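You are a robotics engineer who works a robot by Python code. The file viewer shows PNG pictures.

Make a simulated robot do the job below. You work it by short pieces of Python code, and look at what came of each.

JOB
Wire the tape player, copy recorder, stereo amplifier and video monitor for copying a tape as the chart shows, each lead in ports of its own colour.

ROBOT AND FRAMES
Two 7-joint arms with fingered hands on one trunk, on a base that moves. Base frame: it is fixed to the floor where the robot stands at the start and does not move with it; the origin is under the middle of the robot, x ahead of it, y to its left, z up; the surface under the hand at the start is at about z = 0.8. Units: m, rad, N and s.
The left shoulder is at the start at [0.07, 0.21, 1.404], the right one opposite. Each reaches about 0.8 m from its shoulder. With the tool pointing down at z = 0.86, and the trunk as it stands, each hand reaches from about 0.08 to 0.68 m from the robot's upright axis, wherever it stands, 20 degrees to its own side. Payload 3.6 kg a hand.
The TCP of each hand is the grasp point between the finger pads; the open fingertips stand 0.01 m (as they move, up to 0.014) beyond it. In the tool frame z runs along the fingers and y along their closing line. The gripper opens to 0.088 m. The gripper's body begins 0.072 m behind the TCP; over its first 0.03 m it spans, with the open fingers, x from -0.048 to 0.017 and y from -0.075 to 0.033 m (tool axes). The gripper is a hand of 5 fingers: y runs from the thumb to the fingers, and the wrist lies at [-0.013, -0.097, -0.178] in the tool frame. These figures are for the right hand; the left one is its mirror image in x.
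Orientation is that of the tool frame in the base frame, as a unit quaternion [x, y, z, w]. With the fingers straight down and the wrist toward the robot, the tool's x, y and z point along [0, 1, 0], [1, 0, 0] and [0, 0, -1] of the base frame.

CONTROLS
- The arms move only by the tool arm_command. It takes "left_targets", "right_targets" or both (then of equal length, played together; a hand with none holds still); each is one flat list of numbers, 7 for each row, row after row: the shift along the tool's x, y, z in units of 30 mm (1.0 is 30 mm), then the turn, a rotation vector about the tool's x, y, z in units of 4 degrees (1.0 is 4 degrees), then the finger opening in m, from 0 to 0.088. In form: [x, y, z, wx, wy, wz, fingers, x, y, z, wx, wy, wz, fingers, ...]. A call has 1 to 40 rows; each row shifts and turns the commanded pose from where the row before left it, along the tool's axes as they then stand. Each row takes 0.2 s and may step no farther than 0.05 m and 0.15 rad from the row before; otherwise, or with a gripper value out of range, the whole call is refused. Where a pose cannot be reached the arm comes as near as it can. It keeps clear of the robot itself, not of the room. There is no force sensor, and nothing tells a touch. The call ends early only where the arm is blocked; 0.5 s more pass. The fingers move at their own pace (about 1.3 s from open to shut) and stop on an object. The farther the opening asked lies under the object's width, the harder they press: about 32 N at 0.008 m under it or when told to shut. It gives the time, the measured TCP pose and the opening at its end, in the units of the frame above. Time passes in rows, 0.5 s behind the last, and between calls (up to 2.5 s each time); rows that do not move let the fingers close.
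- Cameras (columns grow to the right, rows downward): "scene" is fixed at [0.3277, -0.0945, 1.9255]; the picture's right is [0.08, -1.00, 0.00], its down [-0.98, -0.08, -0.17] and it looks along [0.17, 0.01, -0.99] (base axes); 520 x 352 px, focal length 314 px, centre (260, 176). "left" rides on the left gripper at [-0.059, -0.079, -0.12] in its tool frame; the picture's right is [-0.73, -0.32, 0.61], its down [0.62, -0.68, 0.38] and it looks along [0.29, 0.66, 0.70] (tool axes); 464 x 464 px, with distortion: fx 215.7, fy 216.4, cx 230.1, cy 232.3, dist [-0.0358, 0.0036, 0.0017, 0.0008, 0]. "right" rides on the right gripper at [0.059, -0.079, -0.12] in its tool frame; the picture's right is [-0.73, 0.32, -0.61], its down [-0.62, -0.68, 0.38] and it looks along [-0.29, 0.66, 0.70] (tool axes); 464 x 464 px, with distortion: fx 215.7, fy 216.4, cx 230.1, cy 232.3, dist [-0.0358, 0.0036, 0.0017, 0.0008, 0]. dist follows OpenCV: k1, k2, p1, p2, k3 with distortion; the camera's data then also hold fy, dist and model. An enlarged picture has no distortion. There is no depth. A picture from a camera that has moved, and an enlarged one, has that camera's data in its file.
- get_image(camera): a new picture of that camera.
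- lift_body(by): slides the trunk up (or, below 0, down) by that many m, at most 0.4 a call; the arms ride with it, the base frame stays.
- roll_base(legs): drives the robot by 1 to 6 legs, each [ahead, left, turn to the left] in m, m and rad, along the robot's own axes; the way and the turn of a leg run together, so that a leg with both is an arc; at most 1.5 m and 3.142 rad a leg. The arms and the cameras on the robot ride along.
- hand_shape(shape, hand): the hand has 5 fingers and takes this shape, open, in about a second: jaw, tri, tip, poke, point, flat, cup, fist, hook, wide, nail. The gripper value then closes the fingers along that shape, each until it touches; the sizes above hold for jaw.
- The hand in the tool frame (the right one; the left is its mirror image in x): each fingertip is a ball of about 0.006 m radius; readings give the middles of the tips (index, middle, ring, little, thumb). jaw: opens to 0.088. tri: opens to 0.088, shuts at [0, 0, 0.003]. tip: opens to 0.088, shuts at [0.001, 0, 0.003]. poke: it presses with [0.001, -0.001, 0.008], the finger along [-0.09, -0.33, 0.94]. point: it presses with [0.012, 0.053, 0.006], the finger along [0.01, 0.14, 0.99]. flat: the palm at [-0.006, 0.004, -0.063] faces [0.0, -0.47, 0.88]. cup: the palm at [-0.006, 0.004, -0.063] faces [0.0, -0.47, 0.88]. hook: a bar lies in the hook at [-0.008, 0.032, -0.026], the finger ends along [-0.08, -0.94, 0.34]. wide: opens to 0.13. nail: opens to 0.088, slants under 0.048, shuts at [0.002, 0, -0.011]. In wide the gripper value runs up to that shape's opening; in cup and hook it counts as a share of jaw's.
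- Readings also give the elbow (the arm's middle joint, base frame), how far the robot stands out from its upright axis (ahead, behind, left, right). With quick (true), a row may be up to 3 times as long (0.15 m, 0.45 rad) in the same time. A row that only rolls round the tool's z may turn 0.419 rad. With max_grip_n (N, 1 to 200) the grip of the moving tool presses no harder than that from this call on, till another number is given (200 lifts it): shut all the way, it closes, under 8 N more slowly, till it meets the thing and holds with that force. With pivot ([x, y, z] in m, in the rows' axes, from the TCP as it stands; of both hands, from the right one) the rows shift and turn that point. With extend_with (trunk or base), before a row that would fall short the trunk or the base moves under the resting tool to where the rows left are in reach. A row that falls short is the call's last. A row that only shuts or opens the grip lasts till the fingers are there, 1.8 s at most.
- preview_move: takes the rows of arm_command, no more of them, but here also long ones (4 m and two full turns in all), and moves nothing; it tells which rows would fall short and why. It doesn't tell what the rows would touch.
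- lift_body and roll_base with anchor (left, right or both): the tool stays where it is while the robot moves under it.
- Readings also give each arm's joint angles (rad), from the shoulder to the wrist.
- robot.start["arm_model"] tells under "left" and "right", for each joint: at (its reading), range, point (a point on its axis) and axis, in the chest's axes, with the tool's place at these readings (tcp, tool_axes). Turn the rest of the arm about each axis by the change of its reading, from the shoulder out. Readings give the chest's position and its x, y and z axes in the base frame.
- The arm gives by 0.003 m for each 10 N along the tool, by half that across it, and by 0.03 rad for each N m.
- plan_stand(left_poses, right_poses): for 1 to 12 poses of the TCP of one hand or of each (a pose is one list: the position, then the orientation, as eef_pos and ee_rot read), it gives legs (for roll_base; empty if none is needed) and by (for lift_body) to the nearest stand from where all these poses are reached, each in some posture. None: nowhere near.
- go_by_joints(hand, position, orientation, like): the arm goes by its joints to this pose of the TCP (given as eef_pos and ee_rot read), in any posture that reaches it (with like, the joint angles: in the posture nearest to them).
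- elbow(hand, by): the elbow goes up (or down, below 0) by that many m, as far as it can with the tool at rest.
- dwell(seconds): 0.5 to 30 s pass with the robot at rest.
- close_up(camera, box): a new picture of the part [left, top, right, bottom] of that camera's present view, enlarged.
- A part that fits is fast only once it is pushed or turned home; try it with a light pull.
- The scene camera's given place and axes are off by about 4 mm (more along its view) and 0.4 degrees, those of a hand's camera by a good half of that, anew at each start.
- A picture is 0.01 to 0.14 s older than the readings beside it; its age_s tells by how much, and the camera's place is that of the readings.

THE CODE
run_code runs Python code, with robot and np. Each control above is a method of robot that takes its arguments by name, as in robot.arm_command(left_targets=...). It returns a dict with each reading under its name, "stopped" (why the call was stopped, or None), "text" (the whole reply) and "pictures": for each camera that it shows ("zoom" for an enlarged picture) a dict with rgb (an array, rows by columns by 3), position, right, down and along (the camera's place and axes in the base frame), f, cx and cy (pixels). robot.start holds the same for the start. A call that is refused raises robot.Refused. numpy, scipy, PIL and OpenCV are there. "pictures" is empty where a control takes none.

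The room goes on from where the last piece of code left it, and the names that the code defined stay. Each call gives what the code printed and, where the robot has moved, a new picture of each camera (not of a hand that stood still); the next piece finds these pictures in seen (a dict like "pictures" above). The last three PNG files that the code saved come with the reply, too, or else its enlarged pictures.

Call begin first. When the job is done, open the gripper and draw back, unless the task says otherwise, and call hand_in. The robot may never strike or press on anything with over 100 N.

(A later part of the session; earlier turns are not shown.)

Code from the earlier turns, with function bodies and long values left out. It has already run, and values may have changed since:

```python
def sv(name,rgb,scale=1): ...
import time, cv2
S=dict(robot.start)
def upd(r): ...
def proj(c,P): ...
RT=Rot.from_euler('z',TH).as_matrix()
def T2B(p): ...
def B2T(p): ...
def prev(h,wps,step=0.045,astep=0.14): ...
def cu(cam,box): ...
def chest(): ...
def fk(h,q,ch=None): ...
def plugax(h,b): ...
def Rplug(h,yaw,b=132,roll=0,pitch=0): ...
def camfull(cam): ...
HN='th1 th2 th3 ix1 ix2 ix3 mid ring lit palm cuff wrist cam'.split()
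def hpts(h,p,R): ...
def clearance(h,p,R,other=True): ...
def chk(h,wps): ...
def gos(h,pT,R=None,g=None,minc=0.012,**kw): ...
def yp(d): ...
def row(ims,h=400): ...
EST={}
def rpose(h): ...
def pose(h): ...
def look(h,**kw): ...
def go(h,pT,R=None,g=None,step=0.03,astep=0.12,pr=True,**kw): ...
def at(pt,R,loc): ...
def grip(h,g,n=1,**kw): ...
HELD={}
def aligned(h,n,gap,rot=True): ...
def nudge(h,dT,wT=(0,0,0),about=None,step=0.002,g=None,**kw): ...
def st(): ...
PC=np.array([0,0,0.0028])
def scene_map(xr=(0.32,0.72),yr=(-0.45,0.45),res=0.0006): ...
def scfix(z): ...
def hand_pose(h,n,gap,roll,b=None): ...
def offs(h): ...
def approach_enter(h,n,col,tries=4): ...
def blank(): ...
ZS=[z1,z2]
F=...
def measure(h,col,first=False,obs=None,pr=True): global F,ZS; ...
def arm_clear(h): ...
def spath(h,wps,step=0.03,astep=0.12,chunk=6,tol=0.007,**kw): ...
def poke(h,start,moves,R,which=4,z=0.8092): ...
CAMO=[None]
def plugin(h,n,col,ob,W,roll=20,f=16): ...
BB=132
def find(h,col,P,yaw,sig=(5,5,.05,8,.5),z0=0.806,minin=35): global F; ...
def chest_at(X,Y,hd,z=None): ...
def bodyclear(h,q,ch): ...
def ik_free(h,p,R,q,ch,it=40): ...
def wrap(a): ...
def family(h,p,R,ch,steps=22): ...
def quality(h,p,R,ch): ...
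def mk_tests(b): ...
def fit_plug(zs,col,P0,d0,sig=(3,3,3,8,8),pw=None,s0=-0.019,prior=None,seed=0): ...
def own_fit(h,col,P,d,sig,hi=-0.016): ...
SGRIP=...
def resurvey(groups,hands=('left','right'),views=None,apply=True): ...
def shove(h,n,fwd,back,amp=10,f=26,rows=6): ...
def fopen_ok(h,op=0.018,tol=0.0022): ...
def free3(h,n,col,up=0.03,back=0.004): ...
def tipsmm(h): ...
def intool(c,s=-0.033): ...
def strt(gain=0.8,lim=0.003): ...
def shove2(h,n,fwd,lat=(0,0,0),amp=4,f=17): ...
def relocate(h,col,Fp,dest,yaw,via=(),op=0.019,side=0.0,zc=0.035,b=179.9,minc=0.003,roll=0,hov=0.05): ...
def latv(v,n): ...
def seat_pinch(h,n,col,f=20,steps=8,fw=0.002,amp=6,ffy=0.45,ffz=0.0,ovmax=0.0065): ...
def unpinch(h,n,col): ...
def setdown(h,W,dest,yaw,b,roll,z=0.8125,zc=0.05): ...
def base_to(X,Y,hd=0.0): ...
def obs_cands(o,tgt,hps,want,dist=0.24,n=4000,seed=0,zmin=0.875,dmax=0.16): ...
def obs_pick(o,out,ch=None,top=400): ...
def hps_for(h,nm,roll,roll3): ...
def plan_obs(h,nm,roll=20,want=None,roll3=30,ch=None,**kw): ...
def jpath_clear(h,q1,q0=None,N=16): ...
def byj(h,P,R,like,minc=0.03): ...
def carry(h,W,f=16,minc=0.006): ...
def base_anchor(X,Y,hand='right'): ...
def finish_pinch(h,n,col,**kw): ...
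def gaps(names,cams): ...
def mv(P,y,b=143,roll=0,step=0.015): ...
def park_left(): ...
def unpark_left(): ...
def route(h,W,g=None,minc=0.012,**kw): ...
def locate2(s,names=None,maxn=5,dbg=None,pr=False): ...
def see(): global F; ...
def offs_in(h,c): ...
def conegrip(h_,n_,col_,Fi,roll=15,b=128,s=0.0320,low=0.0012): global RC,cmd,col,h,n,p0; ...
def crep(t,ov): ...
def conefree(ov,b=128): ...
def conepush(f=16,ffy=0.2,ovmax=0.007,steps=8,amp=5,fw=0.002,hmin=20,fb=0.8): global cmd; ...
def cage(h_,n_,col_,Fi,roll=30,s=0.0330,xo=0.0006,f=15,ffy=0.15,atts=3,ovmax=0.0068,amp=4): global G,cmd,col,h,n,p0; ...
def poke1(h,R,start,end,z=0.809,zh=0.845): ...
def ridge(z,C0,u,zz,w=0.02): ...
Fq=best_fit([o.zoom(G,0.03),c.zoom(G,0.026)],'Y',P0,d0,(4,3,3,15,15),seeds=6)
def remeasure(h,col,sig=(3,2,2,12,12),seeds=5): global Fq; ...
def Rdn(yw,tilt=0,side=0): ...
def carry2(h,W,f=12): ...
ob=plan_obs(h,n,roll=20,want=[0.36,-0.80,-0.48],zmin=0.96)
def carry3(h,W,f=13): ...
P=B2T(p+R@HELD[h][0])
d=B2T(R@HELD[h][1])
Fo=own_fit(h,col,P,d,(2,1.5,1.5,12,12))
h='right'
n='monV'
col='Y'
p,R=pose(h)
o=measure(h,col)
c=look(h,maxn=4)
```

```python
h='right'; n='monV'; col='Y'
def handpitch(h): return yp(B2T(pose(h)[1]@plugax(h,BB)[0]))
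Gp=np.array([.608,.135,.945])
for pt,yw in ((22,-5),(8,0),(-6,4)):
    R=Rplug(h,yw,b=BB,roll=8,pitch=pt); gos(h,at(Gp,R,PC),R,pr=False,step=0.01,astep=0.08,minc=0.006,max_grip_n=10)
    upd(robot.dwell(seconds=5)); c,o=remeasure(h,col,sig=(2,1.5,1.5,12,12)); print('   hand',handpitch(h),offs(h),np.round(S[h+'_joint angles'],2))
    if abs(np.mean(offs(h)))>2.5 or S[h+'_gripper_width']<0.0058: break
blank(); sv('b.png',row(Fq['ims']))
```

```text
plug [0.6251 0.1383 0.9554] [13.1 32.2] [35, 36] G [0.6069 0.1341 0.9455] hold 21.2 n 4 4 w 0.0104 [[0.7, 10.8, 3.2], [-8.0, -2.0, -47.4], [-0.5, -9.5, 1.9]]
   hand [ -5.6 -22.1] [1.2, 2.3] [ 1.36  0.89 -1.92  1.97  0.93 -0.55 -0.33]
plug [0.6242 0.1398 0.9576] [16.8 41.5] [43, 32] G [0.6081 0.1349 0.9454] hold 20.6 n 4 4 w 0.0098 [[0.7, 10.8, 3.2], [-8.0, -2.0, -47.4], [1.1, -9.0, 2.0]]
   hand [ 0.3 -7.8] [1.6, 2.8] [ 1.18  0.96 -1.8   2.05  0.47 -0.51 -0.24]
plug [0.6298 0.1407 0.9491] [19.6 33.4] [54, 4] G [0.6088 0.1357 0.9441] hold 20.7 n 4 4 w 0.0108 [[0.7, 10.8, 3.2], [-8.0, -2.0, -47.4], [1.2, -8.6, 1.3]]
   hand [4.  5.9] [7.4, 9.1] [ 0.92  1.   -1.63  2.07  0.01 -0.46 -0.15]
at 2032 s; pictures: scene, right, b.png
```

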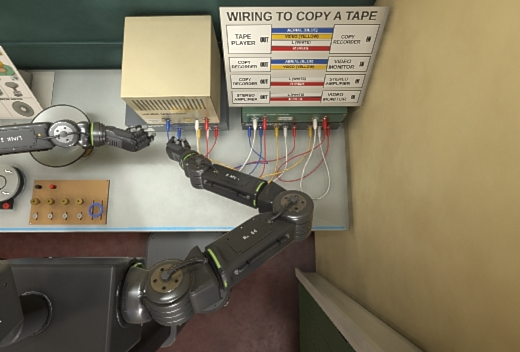

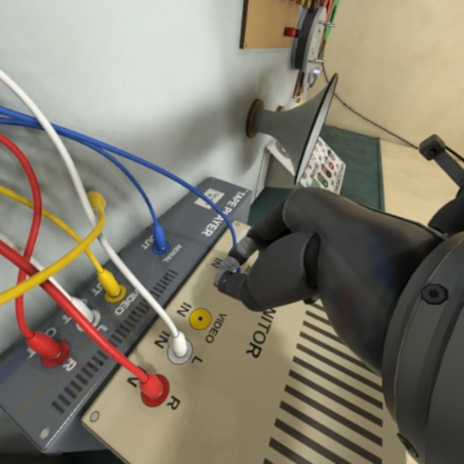

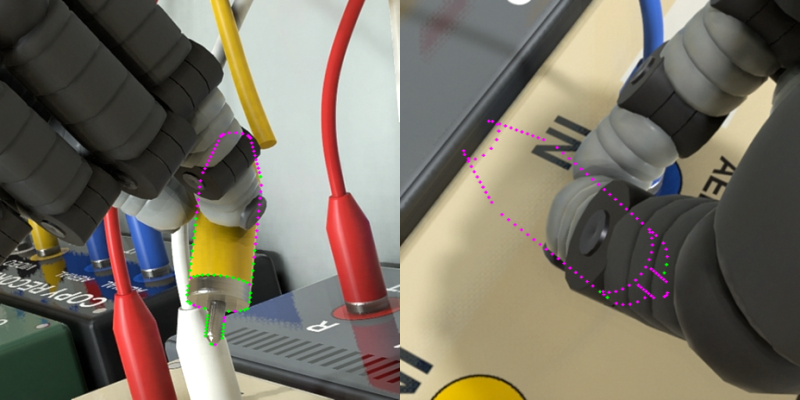

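```python
h='right'; HELD.pop(h,None)
grip(h,0.019)
gos(h,(.55,.10,1.02),Rplug(h,10,roll=8),pr=False,step=0.02)
gos(h,(.44,.02,1.0),Rplug(h,20,roll=0),pr=True,step=0.025)
gos('left',(.575,.33,1.04),Rplug('left',-45,roll=10),pr=True)
o=look('left',maxn=4); c=look(h,maxn=4)
z1=o.zoom(np.array([.54,.11,.86]),0.09); z2=c.zoom(np.array([.54,.11,.86]),0.09)
blank(); sv('b.png',row([z['rgb'] for z in (z1,z2) if z is not None],600)); sv('c.png',scene_map((0.32,0.72),(-0.42,0.42),0.0006))
```

```text
right grip 0.0188 ix [0.0002, 0.0142, 0.0028] th [0.0003, -0.0159, 0.0023]
right at [0.439 0.02  1.   ] q [ 1.59  1.83 -2.32  2.36  2.27 -0.41 -2.58] elb [ 0.14 -0.25  1.28]
left at [0.577 0.33  1.04 ] q [ 1.81  0.86 -2.26  2.06 -0.74  0.3   0.79] elb [0.42 0.69 1.33]
at 2039 s; pictures: scene, right, left, b.png, c.png
```

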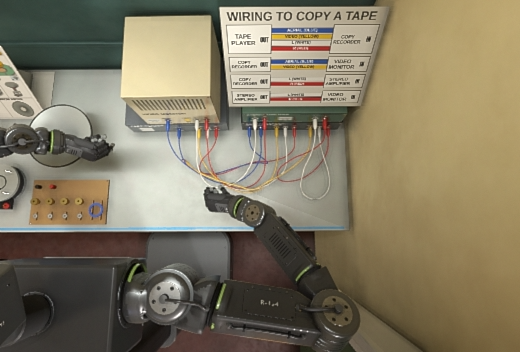

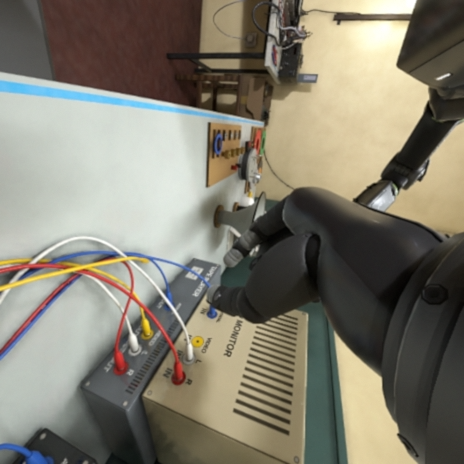

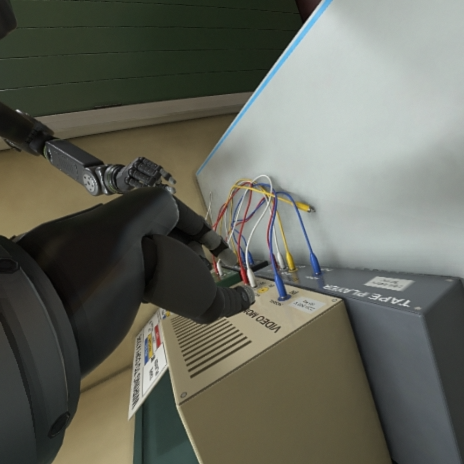

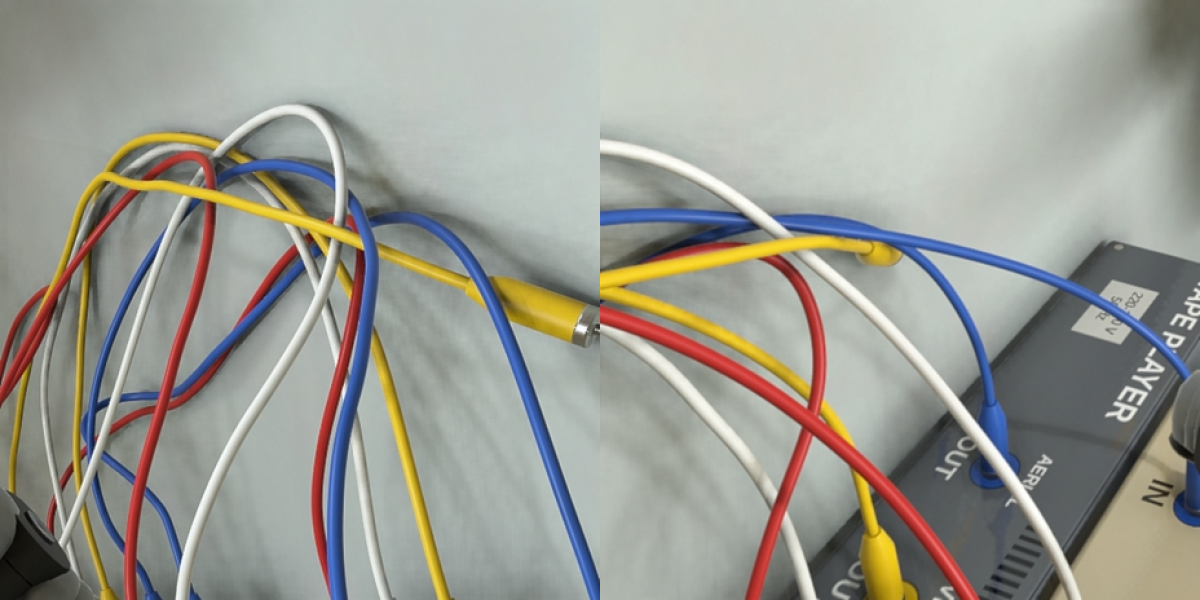

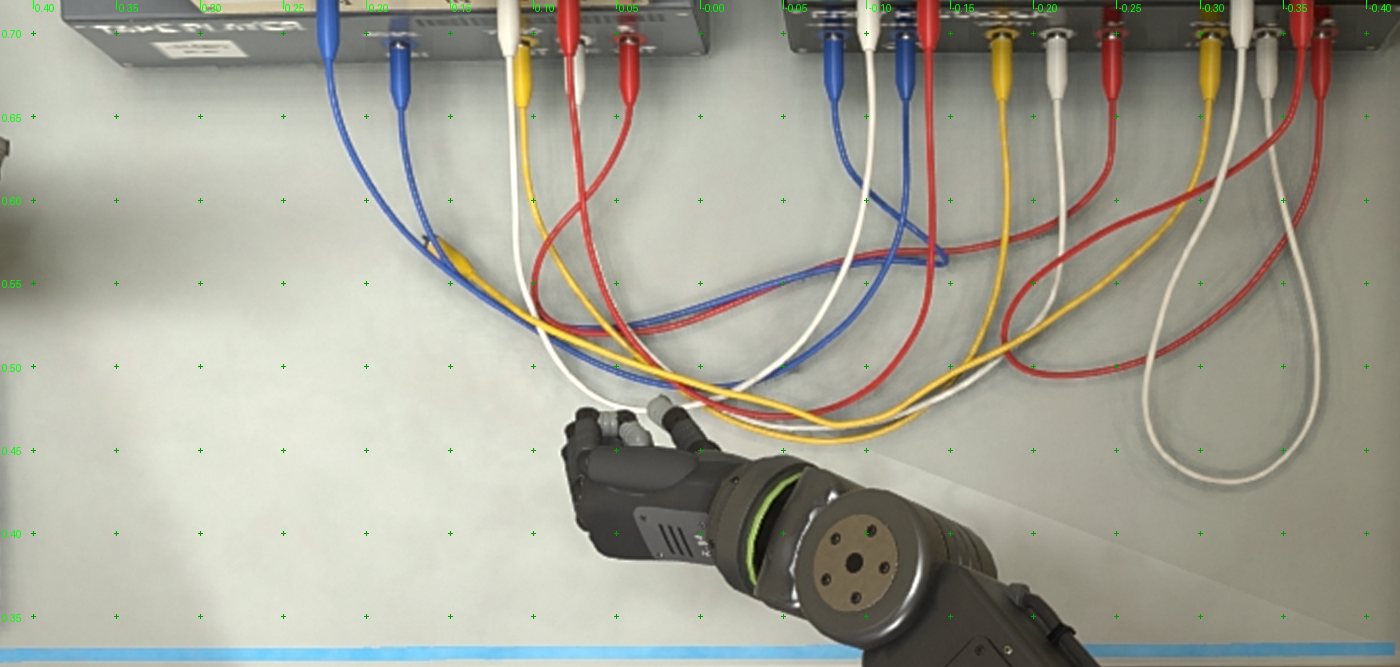

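```python
C0=np.array([.51,.04,.84])
sc=camfull('scene'); px=proj(sc,np.array([T2B([x,y,z_]) for x in(.44,.60) for y in(-.14,.2) for z_ in (.8,.9)])); lo=px.min(0)-2; hi=px.max(0)+2
zs=scfix(cu('scene',[lo[0],lo[1],hi[0],hi[1]]))
zo=o.zoom(C0,0.085); zc=c.zoom(np.array([.51,.07,.84]),0.07); fc=c.img()
def cmask(rgb,k):
    hsv=cv2.cvtColor(np.ascontiguousarray(rgb).astype('uint8'),cv2.COLOR_RGB2HSV).astype(float); H,Sa,V=hsv[...,0],hsv[...,1],hsv[...,2]
    return {'Y':(H>17)&(H<33)&(Sa>120),'R':((H<8)|(H>170))&(Sa>110),'B':(H>100)&(H<125)&(Sa>110)}[k]
def carve(cams,k,xr,yr,zr,res=0.001):
    g=np.stack(np.meshgrid(np.arange(*xr,res),np.arange(*yr,0.005),np.arange(*zr,res),indexing='ij'),-1).reshape(-1,3); ok=np.ones(len(g),bool)
    for cm in cams:
        m=cv2.dilate(cmask(cm['rgb'],k).astype('uint8'),np.ones((3,3),'uint8')); q=proj(cm,g@RT.T).round().astype(int)
        ins=(q[:,0]>=0)&(q[:,0]<m.shape[1])&(q[:,1]>=0)&(q[:,1]<m.shape[0]); v=np.zeros(len(g),bool); v[ins]=m[q[ins,1],q[ins,0]]>0; ok&=v
    return g[ok]
import scipy.cluster.hierarchy as hc
for k in 'YR':
    V=carve([zs,zo,fc],k,(.45,.60),(-.06,.17),(.80,.91))
    for y in np.unique(V[:,1].round(3)):
        A=V[np.abs(V[:,1]-y)<1e-4]
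        lab=hc.fclusterdata(A,0.002,criterion='distance') if len(A)>1 else np.array([1])
        print(k,y,[(A[lab==l][:,[0,2]].mean(0).round(3).tolist(),int((lab==l).sum())) for l in np.unique(lab) if (lab==l).sum()>3])
blank(); sv('b.png',row([zs['rgb'],zo['rgb'],zc['rgb']],464))
```

```text
Y -0.03 [([0.477, 0.824], 32)]
Y -0.025 [([0.48, 0.818], 98)]
Y -0.02 [([0.481, 0.818], 109)]
Y -0.015 [([0.468, 0.803], 19), ([0.468, 0.843], 10), ([0.483, 0.818], 76)]
Y -0.01 [([0.47, 0.803], 21), ([0.47, 0.846], 18), ([0.484, 0.819], 99)]
Y -0.005 [([0.473, 0.802], 13), ([0.47, 0.847], 6), ([0.485, 0.821], 110)]
Y -0.0 [([0.474, 0.85], 27), ([0.487, 0.82], 92)]
Y 0.005 [([0.489, 0.821], 93), ([0.477, 0.848], 36), ([0.48, 0.836], 4)]
Y 0.01 [([0.49, 0.823], 91)]
Y 0.015 [([0.491, 0.824], 84)]
Y 0.02 [([0.492, 0.827], 117)]
Y 0.025 [([0.494, 0.827], 99), ([0.487, 0.881], 12)]
Y 0.03 [([0.492, 0.886], 45), ([0.493, 0.88], 9), ([0.497, 0.826], 99), ([0.496, 0.804], 10)]
Y 0.035 [([0.501, 0.818], 207), ([0.5, 0.893], 12), ([0.503, 0.888], 11)]
Y 0.04 [([0.504, 0.816], 248)]
Y 0.045 [([0.501, 0.829], 80), ([0.504, 0.81], 42), ([0.513, 0.807], 76)]
Y 0.05 [([0.516, 0.806], 45), ([0.504, 0.825], 106)]
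Y 0.055 [([0.506, 0.825], 114), ([0.52, 0.806], 18)]
Y 0.06 [([0.508, 0.825], 129), ([0.525, 0.811], 13), ([0.525, 0.802], 9)]
Y 0.065 [([0.509, 0.827], 118)]
Y 0.07 [([0.537, 0.814], 8), ([0.511, 0.828], 119)]
Y 0.075 [([0.513, 0.829], 106), ([0.544, 0.818], 4)]
Y 0.08 [([0.515, 0.83], 91)]
Y 0.085 [([0.517, 0.831], 91)]
Y 0.09 [([0.521, 0.829], 81)]
Y 0.095 [([0.523, 0.83], 75)]
Y 0.1 [([0.525, 0.831], 60)]
Y 0.105 [([0.532, 0.821], 13), ([0.526, 0.842], 6), ([0.528, 0.831], 27)]
Y 0.11 [([0.53, 0.833], 9), ([0.534, 0.823], 25)]
Y 0.115 [([0.536, 0.825], 40), ([0.535, 0.845], 15)]
Y 0.12 [([0.538, 0.847], 6), ([0.539, 0.823], 40)]
Y 0.125 [([0.543, 0.821], 34)]
Y 0.13 [([0.547, 0.821], 34)]
Y 0.135 [([0.55, 0.821], 27)]
Y 0.14 []
R -0.03 []
R -0.025 [([0.54, 0.803], 9)]
R -0.02 [([0.472, 0.808], 19), ([0.538, 0.803], 18)]
R -0.015 [([0.474, 0.807], 56), ([0.537, 0.803], 23)]
R -0.01 [([0.475, 0.808], 47), ([0.535, 0.803], 26)]
R -0.005 [([0.533, 0.803], 22), ([0.477, 0.809], 24), ([0.475, 0.819], 5)]
R -0.0 [([0.48, 0.811], 23), ([0.531, 0.802], 26)]
R 0.005 [([0.529, 0.803], 25), ([0.482, 0.813], 10)]
R 0.01 [([0.527, 0.803], 26), ([0.483, 0.852], 20), ([0.484, 0.816], 8)]
R 0.015 [([0.526, 0.803], 27)]
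R 0.02 [([0.524, 0.803], 29)]
R 0.025 [([0.494, 0.877], 11), ([0.499, 0.83], 24), ([0.523, 0.803], 31)]
R 0.03 [([0.508, 0.904], 5), ([0.503, 0.89], 66), ([0.522, 0.805], 20)]
R 0.035 [([0.506, 0.896], 20), ([0.515, 0.906], 16), ([0.521, 0.807], 6), ([0.521, 0.801], 7)]
R 0.04 [([0.502, 0.894], 6), ([0.52, 0.803], 15), ([0.511, 0.845], 11)]
R 0.045 [([0.52, 0.806], 10)]
R 0.05 [([0.521, 0.808], 4), ([0.56, 0.904], 19), ([0.542, 0.873], 32)]
R 0.055 [([0.52, 0.813], 6), ([0.553, 0.866], 22), ([0.578, 0.905], 4), ([0.571, 0.901], 4), ([0.56, 0.893], 32)]
R 0.06 [([0.569, 0.899], 36), ([0.597, 0.842], 16)]
R 0.065 [([0.594, 0.843], 46)]
R 0.07 [([0.513, 0.861], 24), ([0.586, 0.842], 17)]
R 0.075 [([0.58, 0.842], 17)]
R 0.08 [([0.573, 0.84], 22)]
R 0.085 [([0.525, 0.843], 20), ([0.568, 0.837], 31)]
R 0.09 [([0.525, 0.842], 4), ([0.562, 0.838], 5)]
R 0.095 []
at 2039 s; pictures: b.png
```

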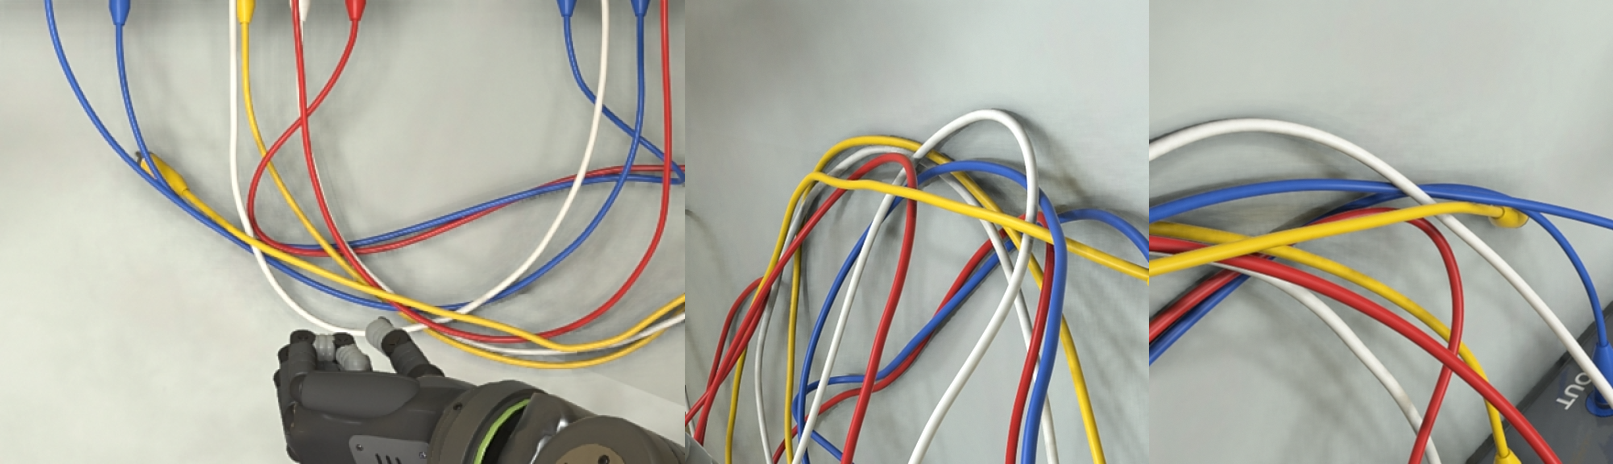

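```python
h='right'
for yw,tl in ((-22,12),(-10,12),(0,12),(-10,0),(-10,22)):
    Rk=Rdn(yw,tl); print(yw,tl)
    for P in ((.508,.062,.90),(.508,.062,.83),(.45,0,.96),(.40,-.05,.90),(.37,-.08,.82)):
        v,q=quality(h,T2B(P),Rk,chest()); print('  ',P,round(v,2),q.round(2),B2T(fk(h,q)[2][3]).round(2))
Rk=Rdn(-12,12); Pp,rr=hpts(h,T2B(at((.508,.062,.829),Rk,PC)),Rk); print([(HN[i],Pp[i].round(3).tolist()) for i in range(len(rr))])
```

```text
-22 12
   (0.508, 0.062, 0.9) 0.14 [-0.38  0.26 -0.33  2.26 -0.51 -1.22  0.85] [ 0.12 -0.02  1.01]
   (0.508, 0.062, 0.83) 0.25 [-0.29  0.45 -0.52  2.02 -0.57 -1.14  1.21] [ 0.14 -0.07  1.02]
   (0.45, 0, 0.96) -0.06 [-0.64 -0.    0.07  2.58 -0.24 -1.13  0.36] [0.04 0.05 1.04]
   (0.4, -0.05, 0.9) 0.09 [-0.88  0.1   0.22  2.43 -0.11 -0.76  0.46] [-0.02  0.01  1.08]
   (0.37, -0.08, 0.82) 0.39 [-0.77  1.09 -0.5   2.13 -0.75 -1.01  1.98] [ 0.11 -0.21  1.17]
-10 12
   (0.508, 0.062, 0.9) 0.23 [-0.39  0.42 -0.32  2.28 -0.32 -1.11  0.77] [ 0.12 -0.06  1.03]
   (0.508, 0.062, 0.83) 0.41 [-0.29  0.58 -0.55  2.04 -0.45 -0.99  1.14] [ 0.15 -0.1   1.04]
   (0.45, 0, 0.96) -0.06 [ 1.47  1.29 -2.54  2.57 -0.29 -1.38  2.02] [ 0.3  -0.24  1.27]
   (0.4, -0.05, 0.9) 0.11 [ 0.97  1.47 -2.3   2.4  -0.63 -1.2   2.12] [ 0.23 -0.25  1.25]
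   (0.37, -0.08, 0.82) 0.42 [-0.51  1.31 -0.86  2.1  -0.86 -0.97  2.16] [ 0.17 -0.24  1.2 ]
0 12
   (0.508, 0.062, 0.9) 0.23 [-0.46  0.26 -0.13  2.28 -0.07 -0.96  0.33] [ 0.1  -0.02  1.02]
   (0.508, 0.062, 0.83) 0.47 [-0.35  0.58 -0.44  2.05 -0.3  -0.81  0.89] [ 0.14 -0.11  1.04]
   (0.45, 0, 0.96) -0.04 [ 1.51  1.44 -2.55  2.55 -0.36 -1.12  1.85] [ 0.25 -0.25  1.27]
   (0.4, -0.05, 0.9) 0.14 [ 0.99  1.55 -2.3   2.37 -0.74 -0.97  2.06] [ 0.21 -0.25  1.27]
   (0.37, -0.08, 0.82) 0.45 [ 0.12  1.41 -1.58  2.06 -0.98 -0.94  2.29] [ 0.21 -0.25  1.22]
-10 0
   (0.508, 0.062, 0.9) 0.15 [ 1.46  0.86 -2.38  2.27  0.19 -1.26  2.14] [ 0.41 -0.17  1.25]
   (0.508, 0.062, 0.83) 0.31 [-0.33  0.27 -0.23  2.05 -0.16 -1.11  0.56] [ 0.13 -0.02  1.01]
   (0.45, 0, 0.96) -0.05 [ 1.69  1.32 -2.57  2.56  0.1  -1.22  1.88] [ 0.3  -0.24  1.29]
   (0.4, -0.05, 0.9) 0.08 [ 1.18  1.53 -2.33  2.43 -0.25 -1.02  1.9 ] [ 0.22 -0.25  1.27]
   (0.37, -0.08, 0.82) 0.36 [ 0.81  1.39 -2.19  2.15 -0.53 -0.96  2.2 ] [ 0.24 -0.25  1.23]
-10 22
   (0.508, 0.062, 0.9) 0.27 [-0.46  0.46 -0.38  2.25 -0.59 -0.93  0.99] [ 0.1  -0.08  1.04]
   (0.508, 0.062, 0.83) 0.27 [-0.42  0.44 -0.43  1.99 -0.76 -0.78  1.21] [ 0.11 -0.07  1.03]
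   (0.45, 0, 0.96) -0.02 [ 0.74  1.35 -1.92  2.54 -0.6  -1.43  1.95] [ 0.26 -0.24  1.22]
   (0.4, -0.05, 0.9) 0.18 [-0.96  0.08  0.3   2.34  0.27 -0.38  0.03] [-0.03  0.02  1.1 ]
   (0.37, -0.08, 0.82) 0.39 [-0.76  1.13 -0.6   2.01 -1.17 -0.96  2.22] [ 0.12 -0.22  1.18]
[('th1', [0.483, 0.067, 0.847]), ('th2', [0.473, 0.069, 0.875]), ('th3', [0.45, 0.069, 0.911]), ('ix1', [0.522, 0.059, 0.855]), ('ix2', [0.52, 0.062, 0.888]), ('ix3', [0.492, 0.07, 0.91]), ('mid', [0.52, 0.047, 0.881]), ('ring', [0.514, 0.034, 0.882]), ('lit', [0.502, 0.023, 0.886]), ('palm', [0.478, 0.034, 0.914]), ('cuff', [0.421, 0.067, 0.946]), ('wrist', [0.376, 0.077, 0.986]), ('cam', [0.413, 0.146, 0.938])]
at 2039 s; pictures: none, as the robot has not moved
```

```python
h='right'
upd(robot.lift_body(by=0.08)); EST.clear()
Rk=Rdn(-12,12); Gc=np.array([.508,.062,.829])
v,q=quality(h,T2B(at(Gc+[0,0,.08],Rk,PC)),Rk,chest()); print(v,q,B2T(rpose(h)[0]))
byj(h,at(Gc+[-0.01,0,.085],Rk,PC),Rk,[-0.3,0.55,-0.5,2.05,-0.45,-1.0,1.1],minc=0.02)
grip(h,0.011)
print(prev(h,[(T2B(at(p_,Rk,PC)),Rk,0.011) for p_ in (Gc,(.485,.015,.875),(.46,-.01,.94),(.38,0,.92),(.36,-.03,.815))]))
c=look(h,maxn=4); o=look('left',maxn=4); print(c.n,o.n)
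zc2=c.zoom(Gc,0.05); zo2=o.zoom(Gc,0.05)
V=carve([zs,zc,zc2],'Y',(.48,.54),(.03,.10),(.81,.85),res=0.0005)
for y in np.unique(V[:,1].round(3)):
    A=V[np.abs(V[:,1]-y)<1e-4]; lab=hc.fclusterdata(A,0.001,criterion='distance') if len(A)>1 else np.array([1])
    print(y,[(A[lab==l][:,[0,2]].mean(0).round(4).tolist(),int((lab==l).sum())) for l in np.unique(lab) if (lab==l).sum()>8])
blank(); sv('b.png',row([zc2['rgb'],zo2['rgb']],500))
```

```text
0.38134216521495246 [-0.2861  0.5685 -0.5449  2.0569 -0.4618 -1.0324  1.1494] [0.4393 0.0199 1.0809]
joint path True [-0.34  0.55 -0.5   2.09 -0.47 -1.03  1.11] (0.030120293888992775, 'frame', np.float64(0.0))
right [0.498 0.061 0.917] [-0.353, 0.552, -0.499, 2.101, -0.475, -1.018, 1.119] [ 0.13 -0.1   1.11] None
right grip 0.0106 ix [0.0013, 0.0122, 0.003] th [-0.0007, -0.011, 0.0019]
every row is in reach
right fingertips at the last pose, as now bent (base frame): [[0.371, -0.001, 0.817], [0.347, -0.006, 0.856], [0.341, -0.019, 0.862], [0.338, -0.028, 0.867], [0.349, 0.001, 0.813]]
4 1
0.03 [([0.4963, 0.8272], 238)]
0.035 [([0.4975, 0.8111], 29), ([0.4988, 0.8266], 290)]
0.04 [([0.5005, 0.8123], 92), ([0.4993, 0.8297], 245), ([0.506, 0.8177], 53)]
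0.045 [([0.5045, 0.8129], 82), ([0.5011, 0.8302], 242), ([0.5095, 0.8155], 21)]
0.05 [([0.5137, 0.8113], 14), ([0.5134, 0.8168], 10), ([0.5029, 0.8304], 199), ([0.5058, 0.8174], 87)]
0.055 [([0.5057, 0.8259], 372)]
0.06 [([0.5242, 0.8116], 9), ([0.5072, 0.828], 339)]
0.065 [([0.5086, 0.8312], 248), ([0.5298, 0.8126], 14)]
0.07 [([0.5106, 0.8316], 247)]
0.075 [([0.5123, 0.8325], 233)]
0.08 [([0.5147, 0.8317], 222)]
0.085 [([0.5169, 0.8315], 230)]
0.09 [([0.5204, 0.8293], 192)]
0.095 [([0.5224, 0.8294], 194)]
0.1 [([0.5254, 0.8283], 178)]
at 2046 s; pictures: scene, right, left, b.png
```

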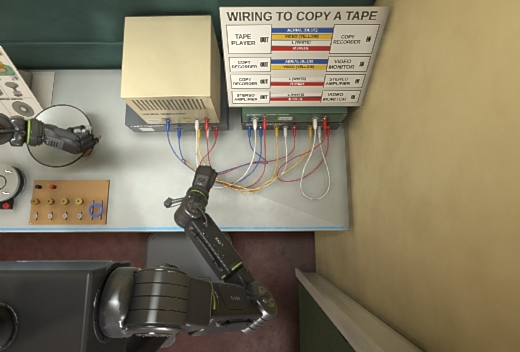

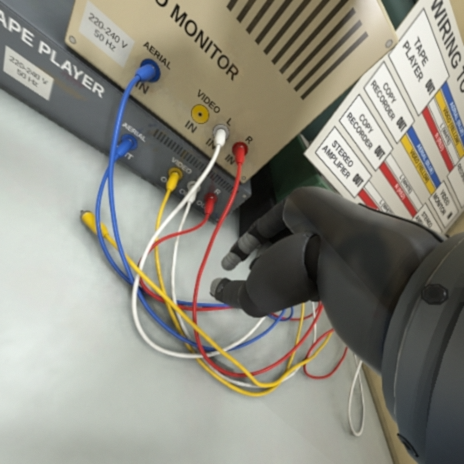

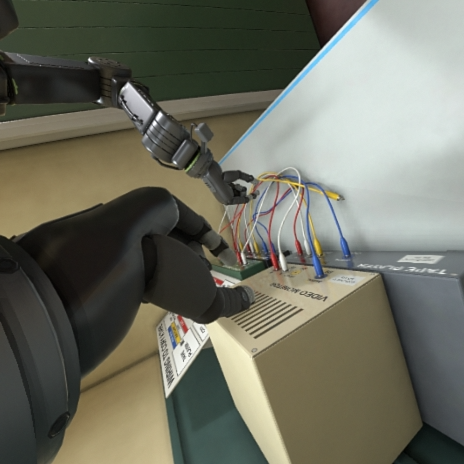

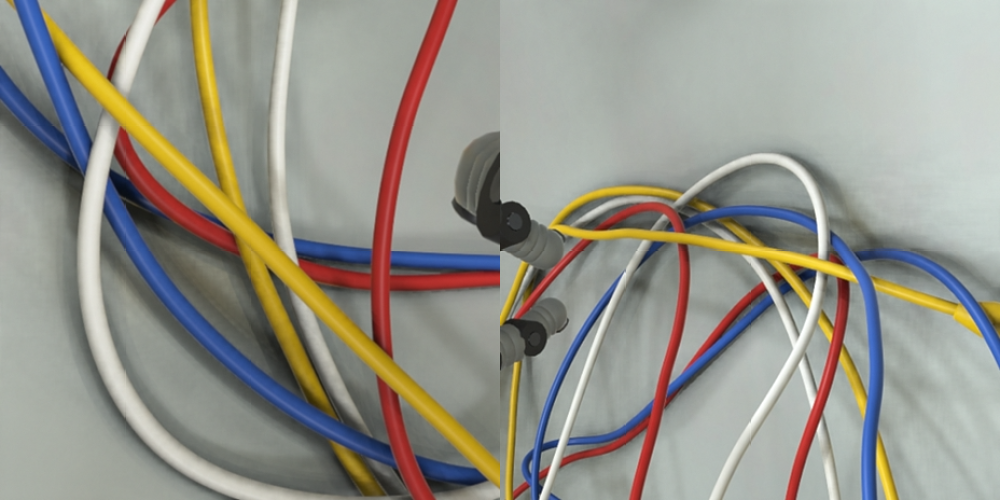

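```python
h='right'; Gc=np.array([.5075,.0625,.8305])
gos(h,at(Gc+[-0.002,0,.035],Rk,PC),Rk,pr=False,step=0.015); c=look(h,maxn=4); z0=c.zoom(Gc,0.03)
go(h,at(Gc,Rk,PC),Rk,pr=False,step=0.007); c=look(h,maxn=4); p,R=c.tool(); print(B2T(p+R@PC),c.n,tipsmm(h))
z1=c.zoom(Gc,0.025); o=look('left',maxn=4); z2=o.zoom(Gc,0.035)
blank(); sv('b.png',row([z0['rgb'],z1['rgb'],z2['rgb']],450))
```

```text
[0.5081 0.0634 0.8307] 4 [[1.3, 12.2, 3.0], [-7.1, -2.9, -39.7], [0.1, -11.7, 2.9]]
at 2049 s; pictures: scene, right, b.png
```

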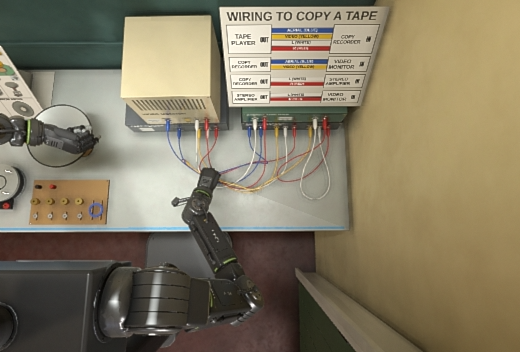

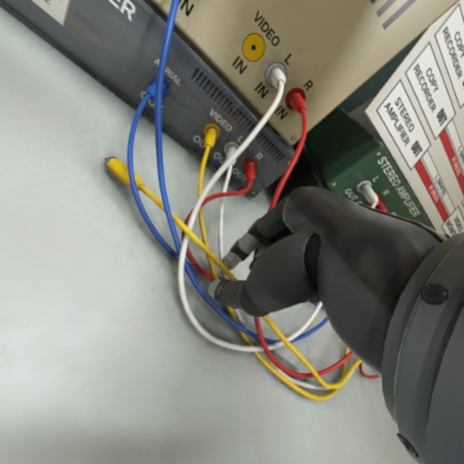

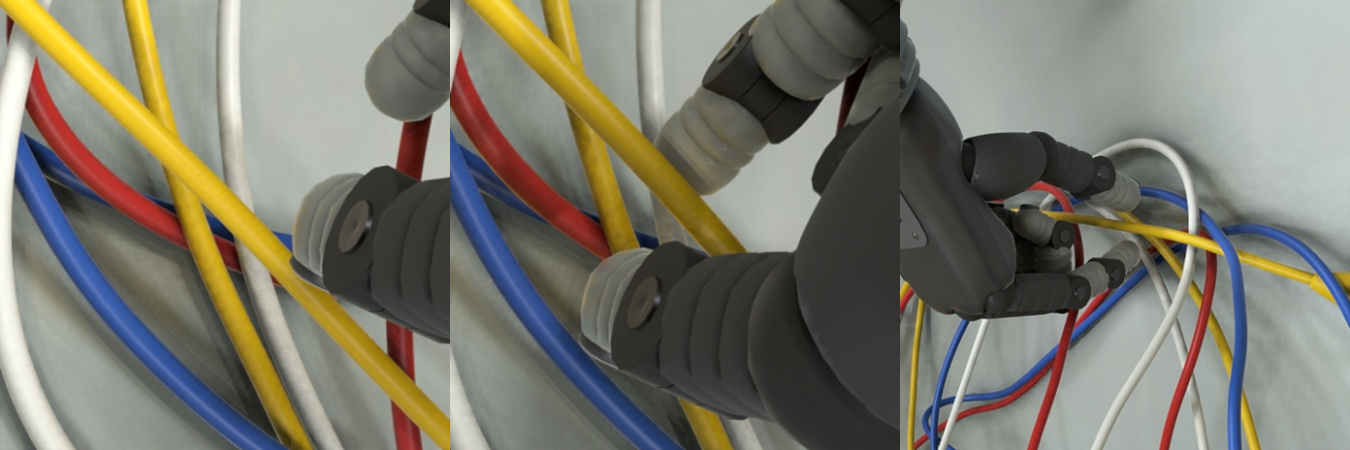

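```python
h='right'
nudge(h,[0.0015,0,0.001],step=0.002)
grip(h,0.0,n=2,max_grip_n=7)
go(h,at([.495,.035,.852],Rk,PC),Rk,pr=False,step=0.006,max_grip_n=7); c=look(h,maxn=4); i1=c.img()['rgb']
go(h,at([.478,.005,.885],Rk,PC),Rk,pr=False,step=0.006,max_grip_n=7); c=look(h,maxn=4); i2=c.img()['rgb']
o=look('left',maxn=4); z2=o.zoom(np.array([.51,.07,.85]),0.1); print(tipsmm(h),S[h+'_gripper_width'])
blank(); sv('b.png',row([i1,i2,z2['rgb']],464))
```

```text
right grip 0.0 ix [0.008, 0.0024, 0.0035] th [0.0021, -0.004, 0.0036]
[[7.0, 2.0, 3.8], [-7.1, -2.0, -48.9], [1.3, -5.2, 4.2]] 0.0
at 2055 s; pictures: scene, right, b.png
```

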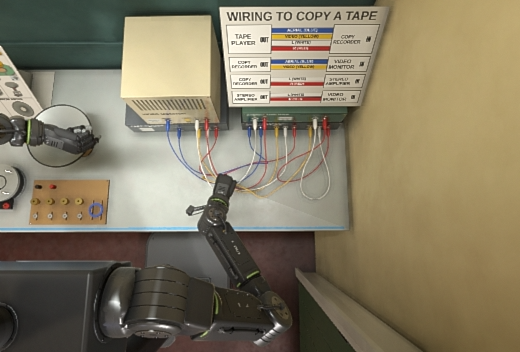

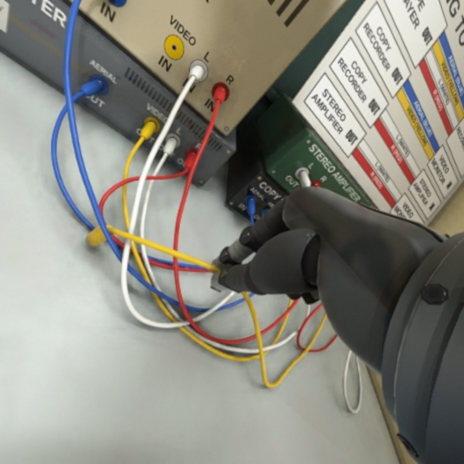

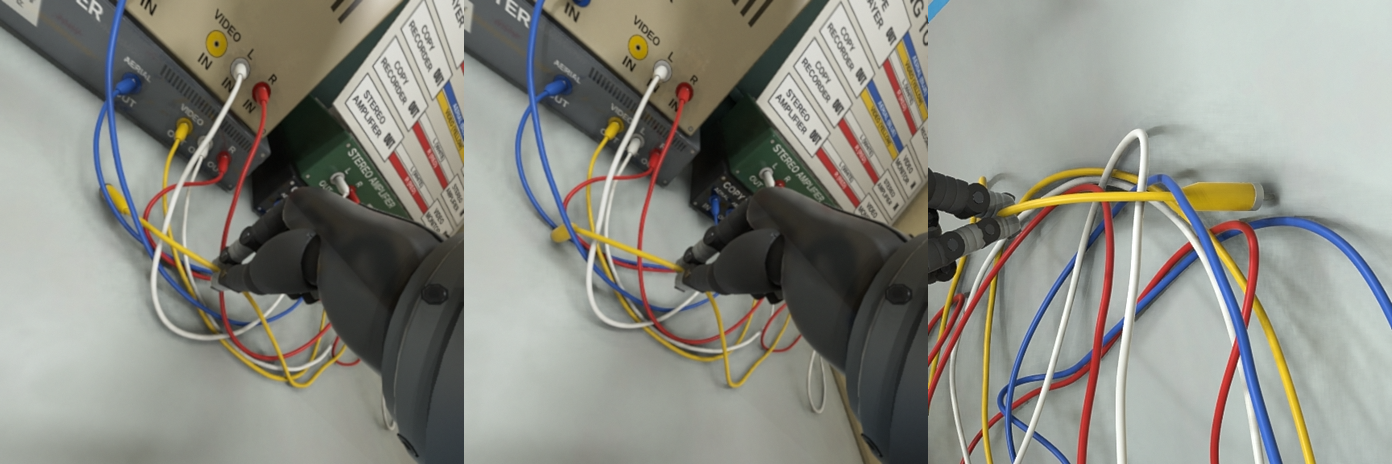

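```python
h='right'; ims=[]
for p_ in ([.468,-.012,.905],[.46,-.025,.93],[.45,-.03,.96]):
    go(h,at(p_,Rk,PC),Rk,pr=False,step=0.006,max_grip_n=7); c=look(h,maxn=4); z=c.zoom(np.array([.495,.05,.85]),0.07); ims.append(z['rgb']); print(tipsmm(h))
o=look('left',maxn=4); z2=o.zoom(np.array([.49,.03,.88]),0.11)
blank(); sv('b.png',np.vstack([row(ims[:2],464),row([ims[2],z2['rgb']],464)]))
```

```text
[[7.0, 2.0, 3.8], [-7.1, -2.0, -48.9], [1.3, -5.2, 4.2]]
[[7.1, 1.4, 3.3], [-7.1, -2.0, -48.9], [-0.1, -4.8, 4.0]]
[[7.1, 1.4, 3.3], [-7.1, -2.0, -48.9], [-0.1, -4.8, 4.0]]
at 2061 s; pictures: scene, right, b.png
```

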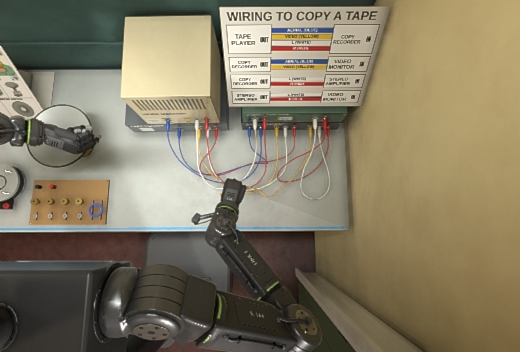

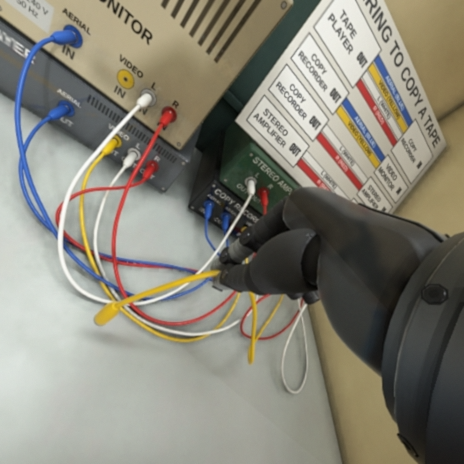

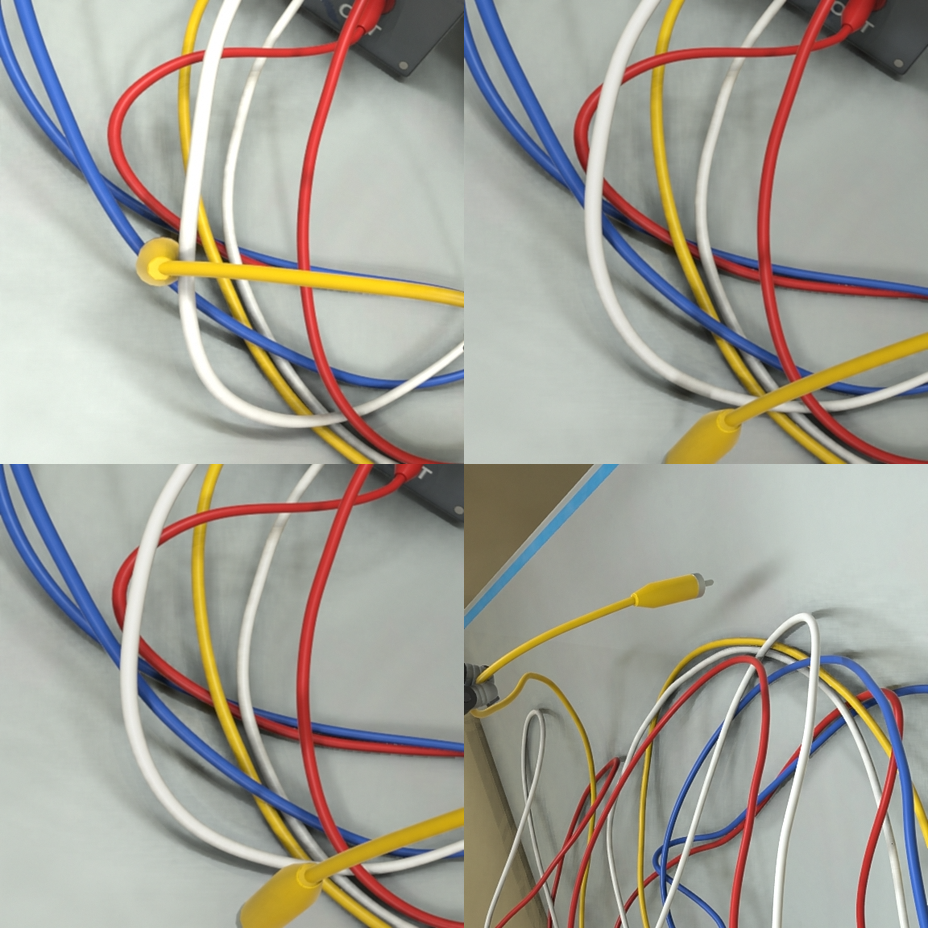

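```python
h='right'
R2=Rdn(-25,12)
W=[(T2B(at([.44,-.02,.92],Rk,PC)),Rk,0),(T2B(at([.40,-.04,.87],Rdn(-20,12),PC)),Rdn(-20,12),0),(T2B(at([.362,-.06,.822],R2,PC)),R2,0)]
print(chk(h,W),prev(h,W))
spath(h,W,step=0.01,max_grip_n=7); print(S[h+'_joint angles'],arm_clear(h),tipsmm(h))
blank(); sv('b.png',scene_map((0.30,0.72),(-0.42,0.3),0.0006))
```

```text
(0.03093561978955773, 'table:th1') every row is in reach
right fingertips at the last pose, as now bent (base frame): [[0.369, -0.025, 0.822], [0.35, -0.033, 0.873], [0.342, -0.045, 0.878], [0.338, -0.054, 0.882], [0.36, -0.029, 0.82]]
[-0.806, 0.525, -0.209, 1.861, -0.906, -0.651, 1.679] (0.1418318013788256, 'table') [[7.1, 1.4, 3.3], [-7.1, -2.0, -48.9], [-0.2, -3.3, 4.0]]
at 2067 s; pictures: scene, right, b.png
```

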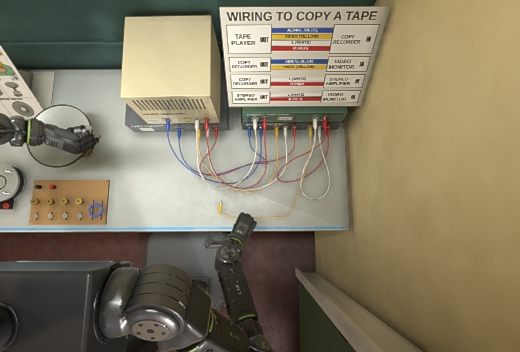

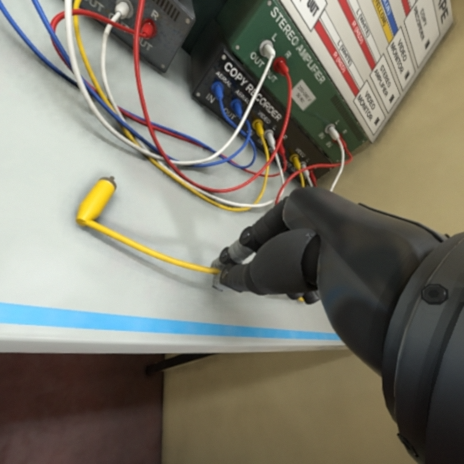

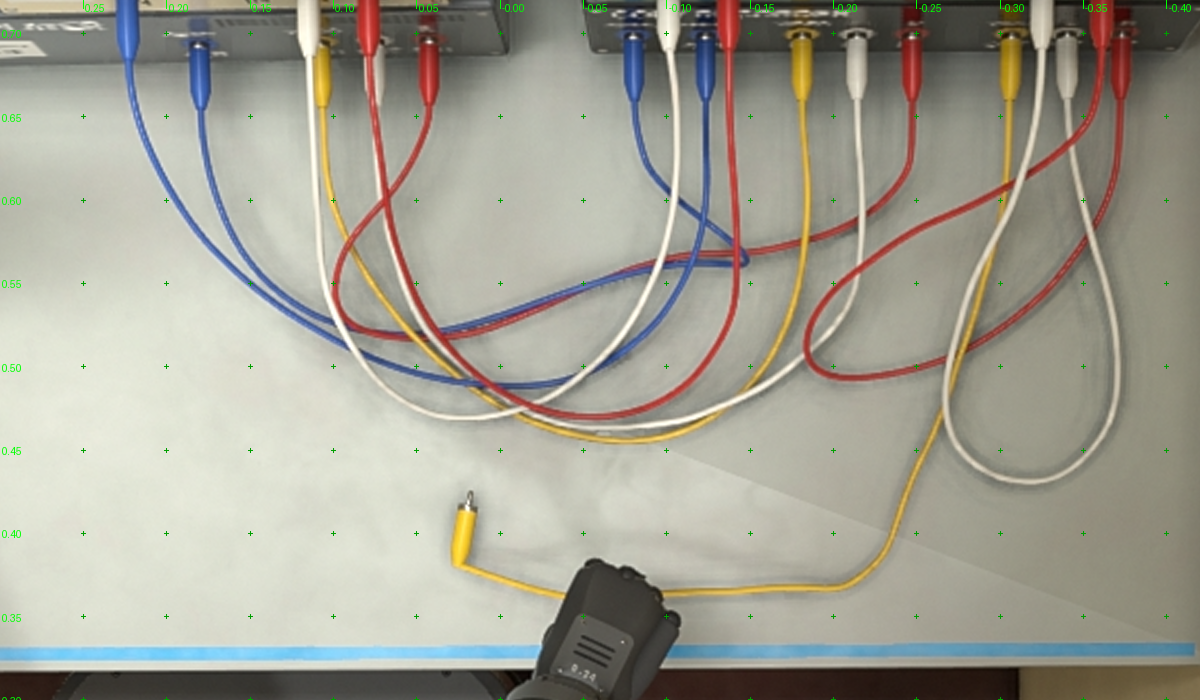

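```python
h='right'; n='monV'; col='Y'
nudge(h,[0,0,-0.009],step=0.004,max_grip_n=7); grip(h,0.016,n=2); nudge(h,[0.0,0,0.07],step=0.012)
gos(h,(.37,-.09,.91),R2,pr=True,step=0.02)
o=look('left',maxn=4); blank(); sv('b.png',scene_map((0.30,0.52),(-0.25,0.15),0.0004))
for yw in (-12,0,15):
    for dz in (0,-0.08):
        ch=chest_at(.133,.2626,0,B2T(S['chest position'])[2]+dz)
        v,q=quality(h,T2B((.395,.024,.807)),Rplug(h,yw),ch); print(yw,dz,round(v,2),q.round(2),B2T(fk(h,q,ch)[2][3]).round(2))
```

```text
right grip 0.0172 ix [-0.0005, 0.0146, 0.0029] th [-0.0002, -0.0148, 0.0016]
right at [ 0.368 -0.09   0.911] q [-0.99  0.73 -0.06  2.17 -0.66 -0.78  1.58] elb [ 0.02 -0.15  1.23]
-12 0 0.65 [ 0.24  0.99 -1.74  1.6   1.59  0.76 -1.81] [ 0.24 -0.19  1.19]
-12 -0.08 0.55 [ 0.42  1.19 -1.89  1.96  1.77  0.78 -2.01] [ 0.25 -0.22  1.17]
0 0 0.82 [ 0.14  1.03 -1.54  1.56  1.17  0.56 -1.56] [ 0.23 -0.2   1.2 ]
0 -0.08 0.6 [ 0.39  1.24 -1.8   1.92  1.47  0.57 -1.83] [ 0.24 -0.23  1.18]
15 0 0.96 [-0.13  1.   -1.06  1.48  0.06  0.45 -0.75] [ 0.19 -0.19  1.19]
15 -0.08 0.67 [ 0.48  1.27 -1.83  1.84  0.89  0.44 -1.37] [ 0.25 -0.23  1.19]
at 2072 s; pictures: scene, right, b.png
```

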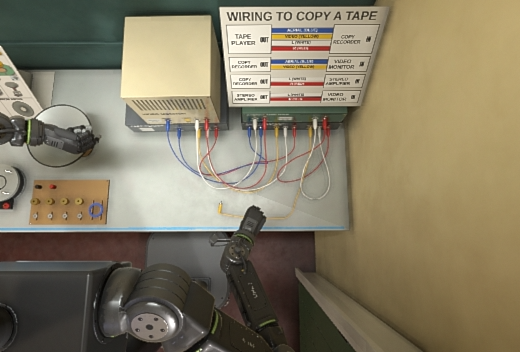

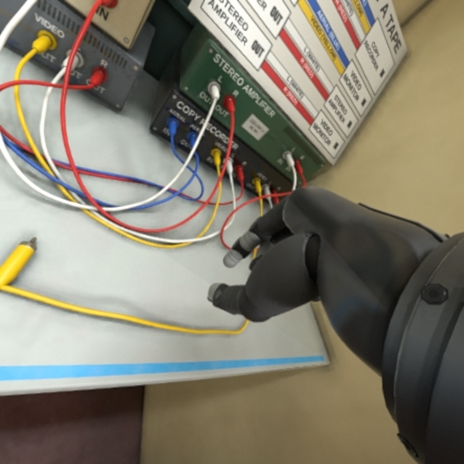

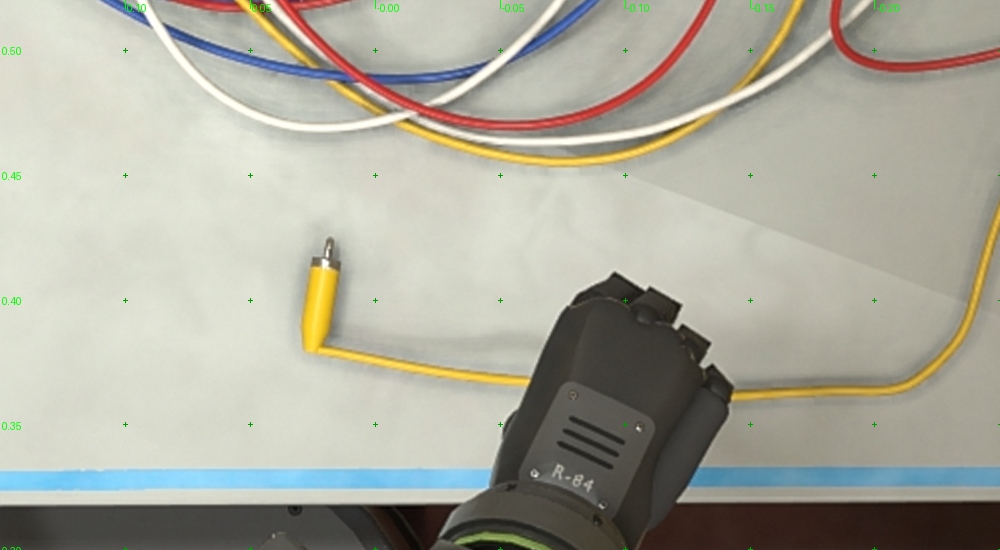

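```python
h='right'; n='monV'; col='Y'
byj(h,(.39,.02,.95),Rplug(h,-10),[0.4,1.2,-1.8,2.1,-1.3,-0.6,1.15],minc=0.02)
upd(robot.lift_body(by=-0.06)); EST.clear()
gos(h,(.385,.025,.875),Rplug(h,-10),g=0.019,pr=True)
Fr=find('right','Y',[.417,.022],-10,minin=20)
ob=plan_obs(h,n,roll=5,want=[0.36,-0.80,-0.48],zmin=0.96)
R=Rplug(h,yp(Fr['d'])[0]); Pk=at(Fr['P']-SGRIP*Fr['d'],R,PC)
Wp=[((.40,.05,.86),-6,0,0),((.41,.10,.92),-4,0,0),((.44,.125,1.0),-2,0,0),((.52,.13,1.01),0,0,0),((.585,.13,.985),0,3,0),((.615,.128,.955),0,5,0)]
hp0=hand_pose(h,n,0.03,5); hp1=hand_pose(h,n,-0.004,5)
print(prev(h,[(T2B(Pk),R,0.019)]+[(T2B(p),Rplug(h,y,b=BB,roll=r_,pitch=pt),0) for p,y,r_,pt in Wp]+[(hp0[0],hp0[1],0),(hp1[0],hp1[1],0)]))
blank(); sv('b.png',Fr['ims'][0])
```

```text
joint path True [ 0.39  1.39 -1.81  2.2  -1.35 -0.69  1.03] (np.float64(0.05317513440866428), 'low', np.float64(0.0))
right [0.39  0.02  0.949] [0.286, 1.393, -1.707, 2.203, -1.37, -0.675, 1.037] [ 0.22 -0.24  1.3 ] None
right at [0.385 0.024 0.876] q [ 0.31  1.34 -1.76  2.16 -1.37 -0.71  1.02] elb [ 0.23 -0.24  1.23]
found [0.4165 0.0257 0.806 ] [-9.7  0. ] [71] n 3 raw z,pitch [ 0.806 -0.   ]
obs [0.601 0.201 1.064] [-42.89  -0.88 -10.1    0.29 349.5  270.11] [ 0.38 -0.77 -0.51] [ 1.44  0.61 -1.91  1.85 -0.63  0.18  0.71]
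right hand would fall short: row 8 (row 8: joint 4 at its end (1 is at the shoulder); short by 0.03 m and 0.017 rad; another posture of the arm reaches the last pose; with extend_with the robot looks for a place from which the rows are in reach)
right fingertips at the last pose, as now bent (base frame): [[0.653, 0.193, 0.926], [0.628, 0.175, 0.961], [0.631, 0.174, 0.977], [0.634, 0.174, 0.987], [0.655, 0.162, 0.93]]
at 2077 s; pictures: scene, right, left, b.png
```

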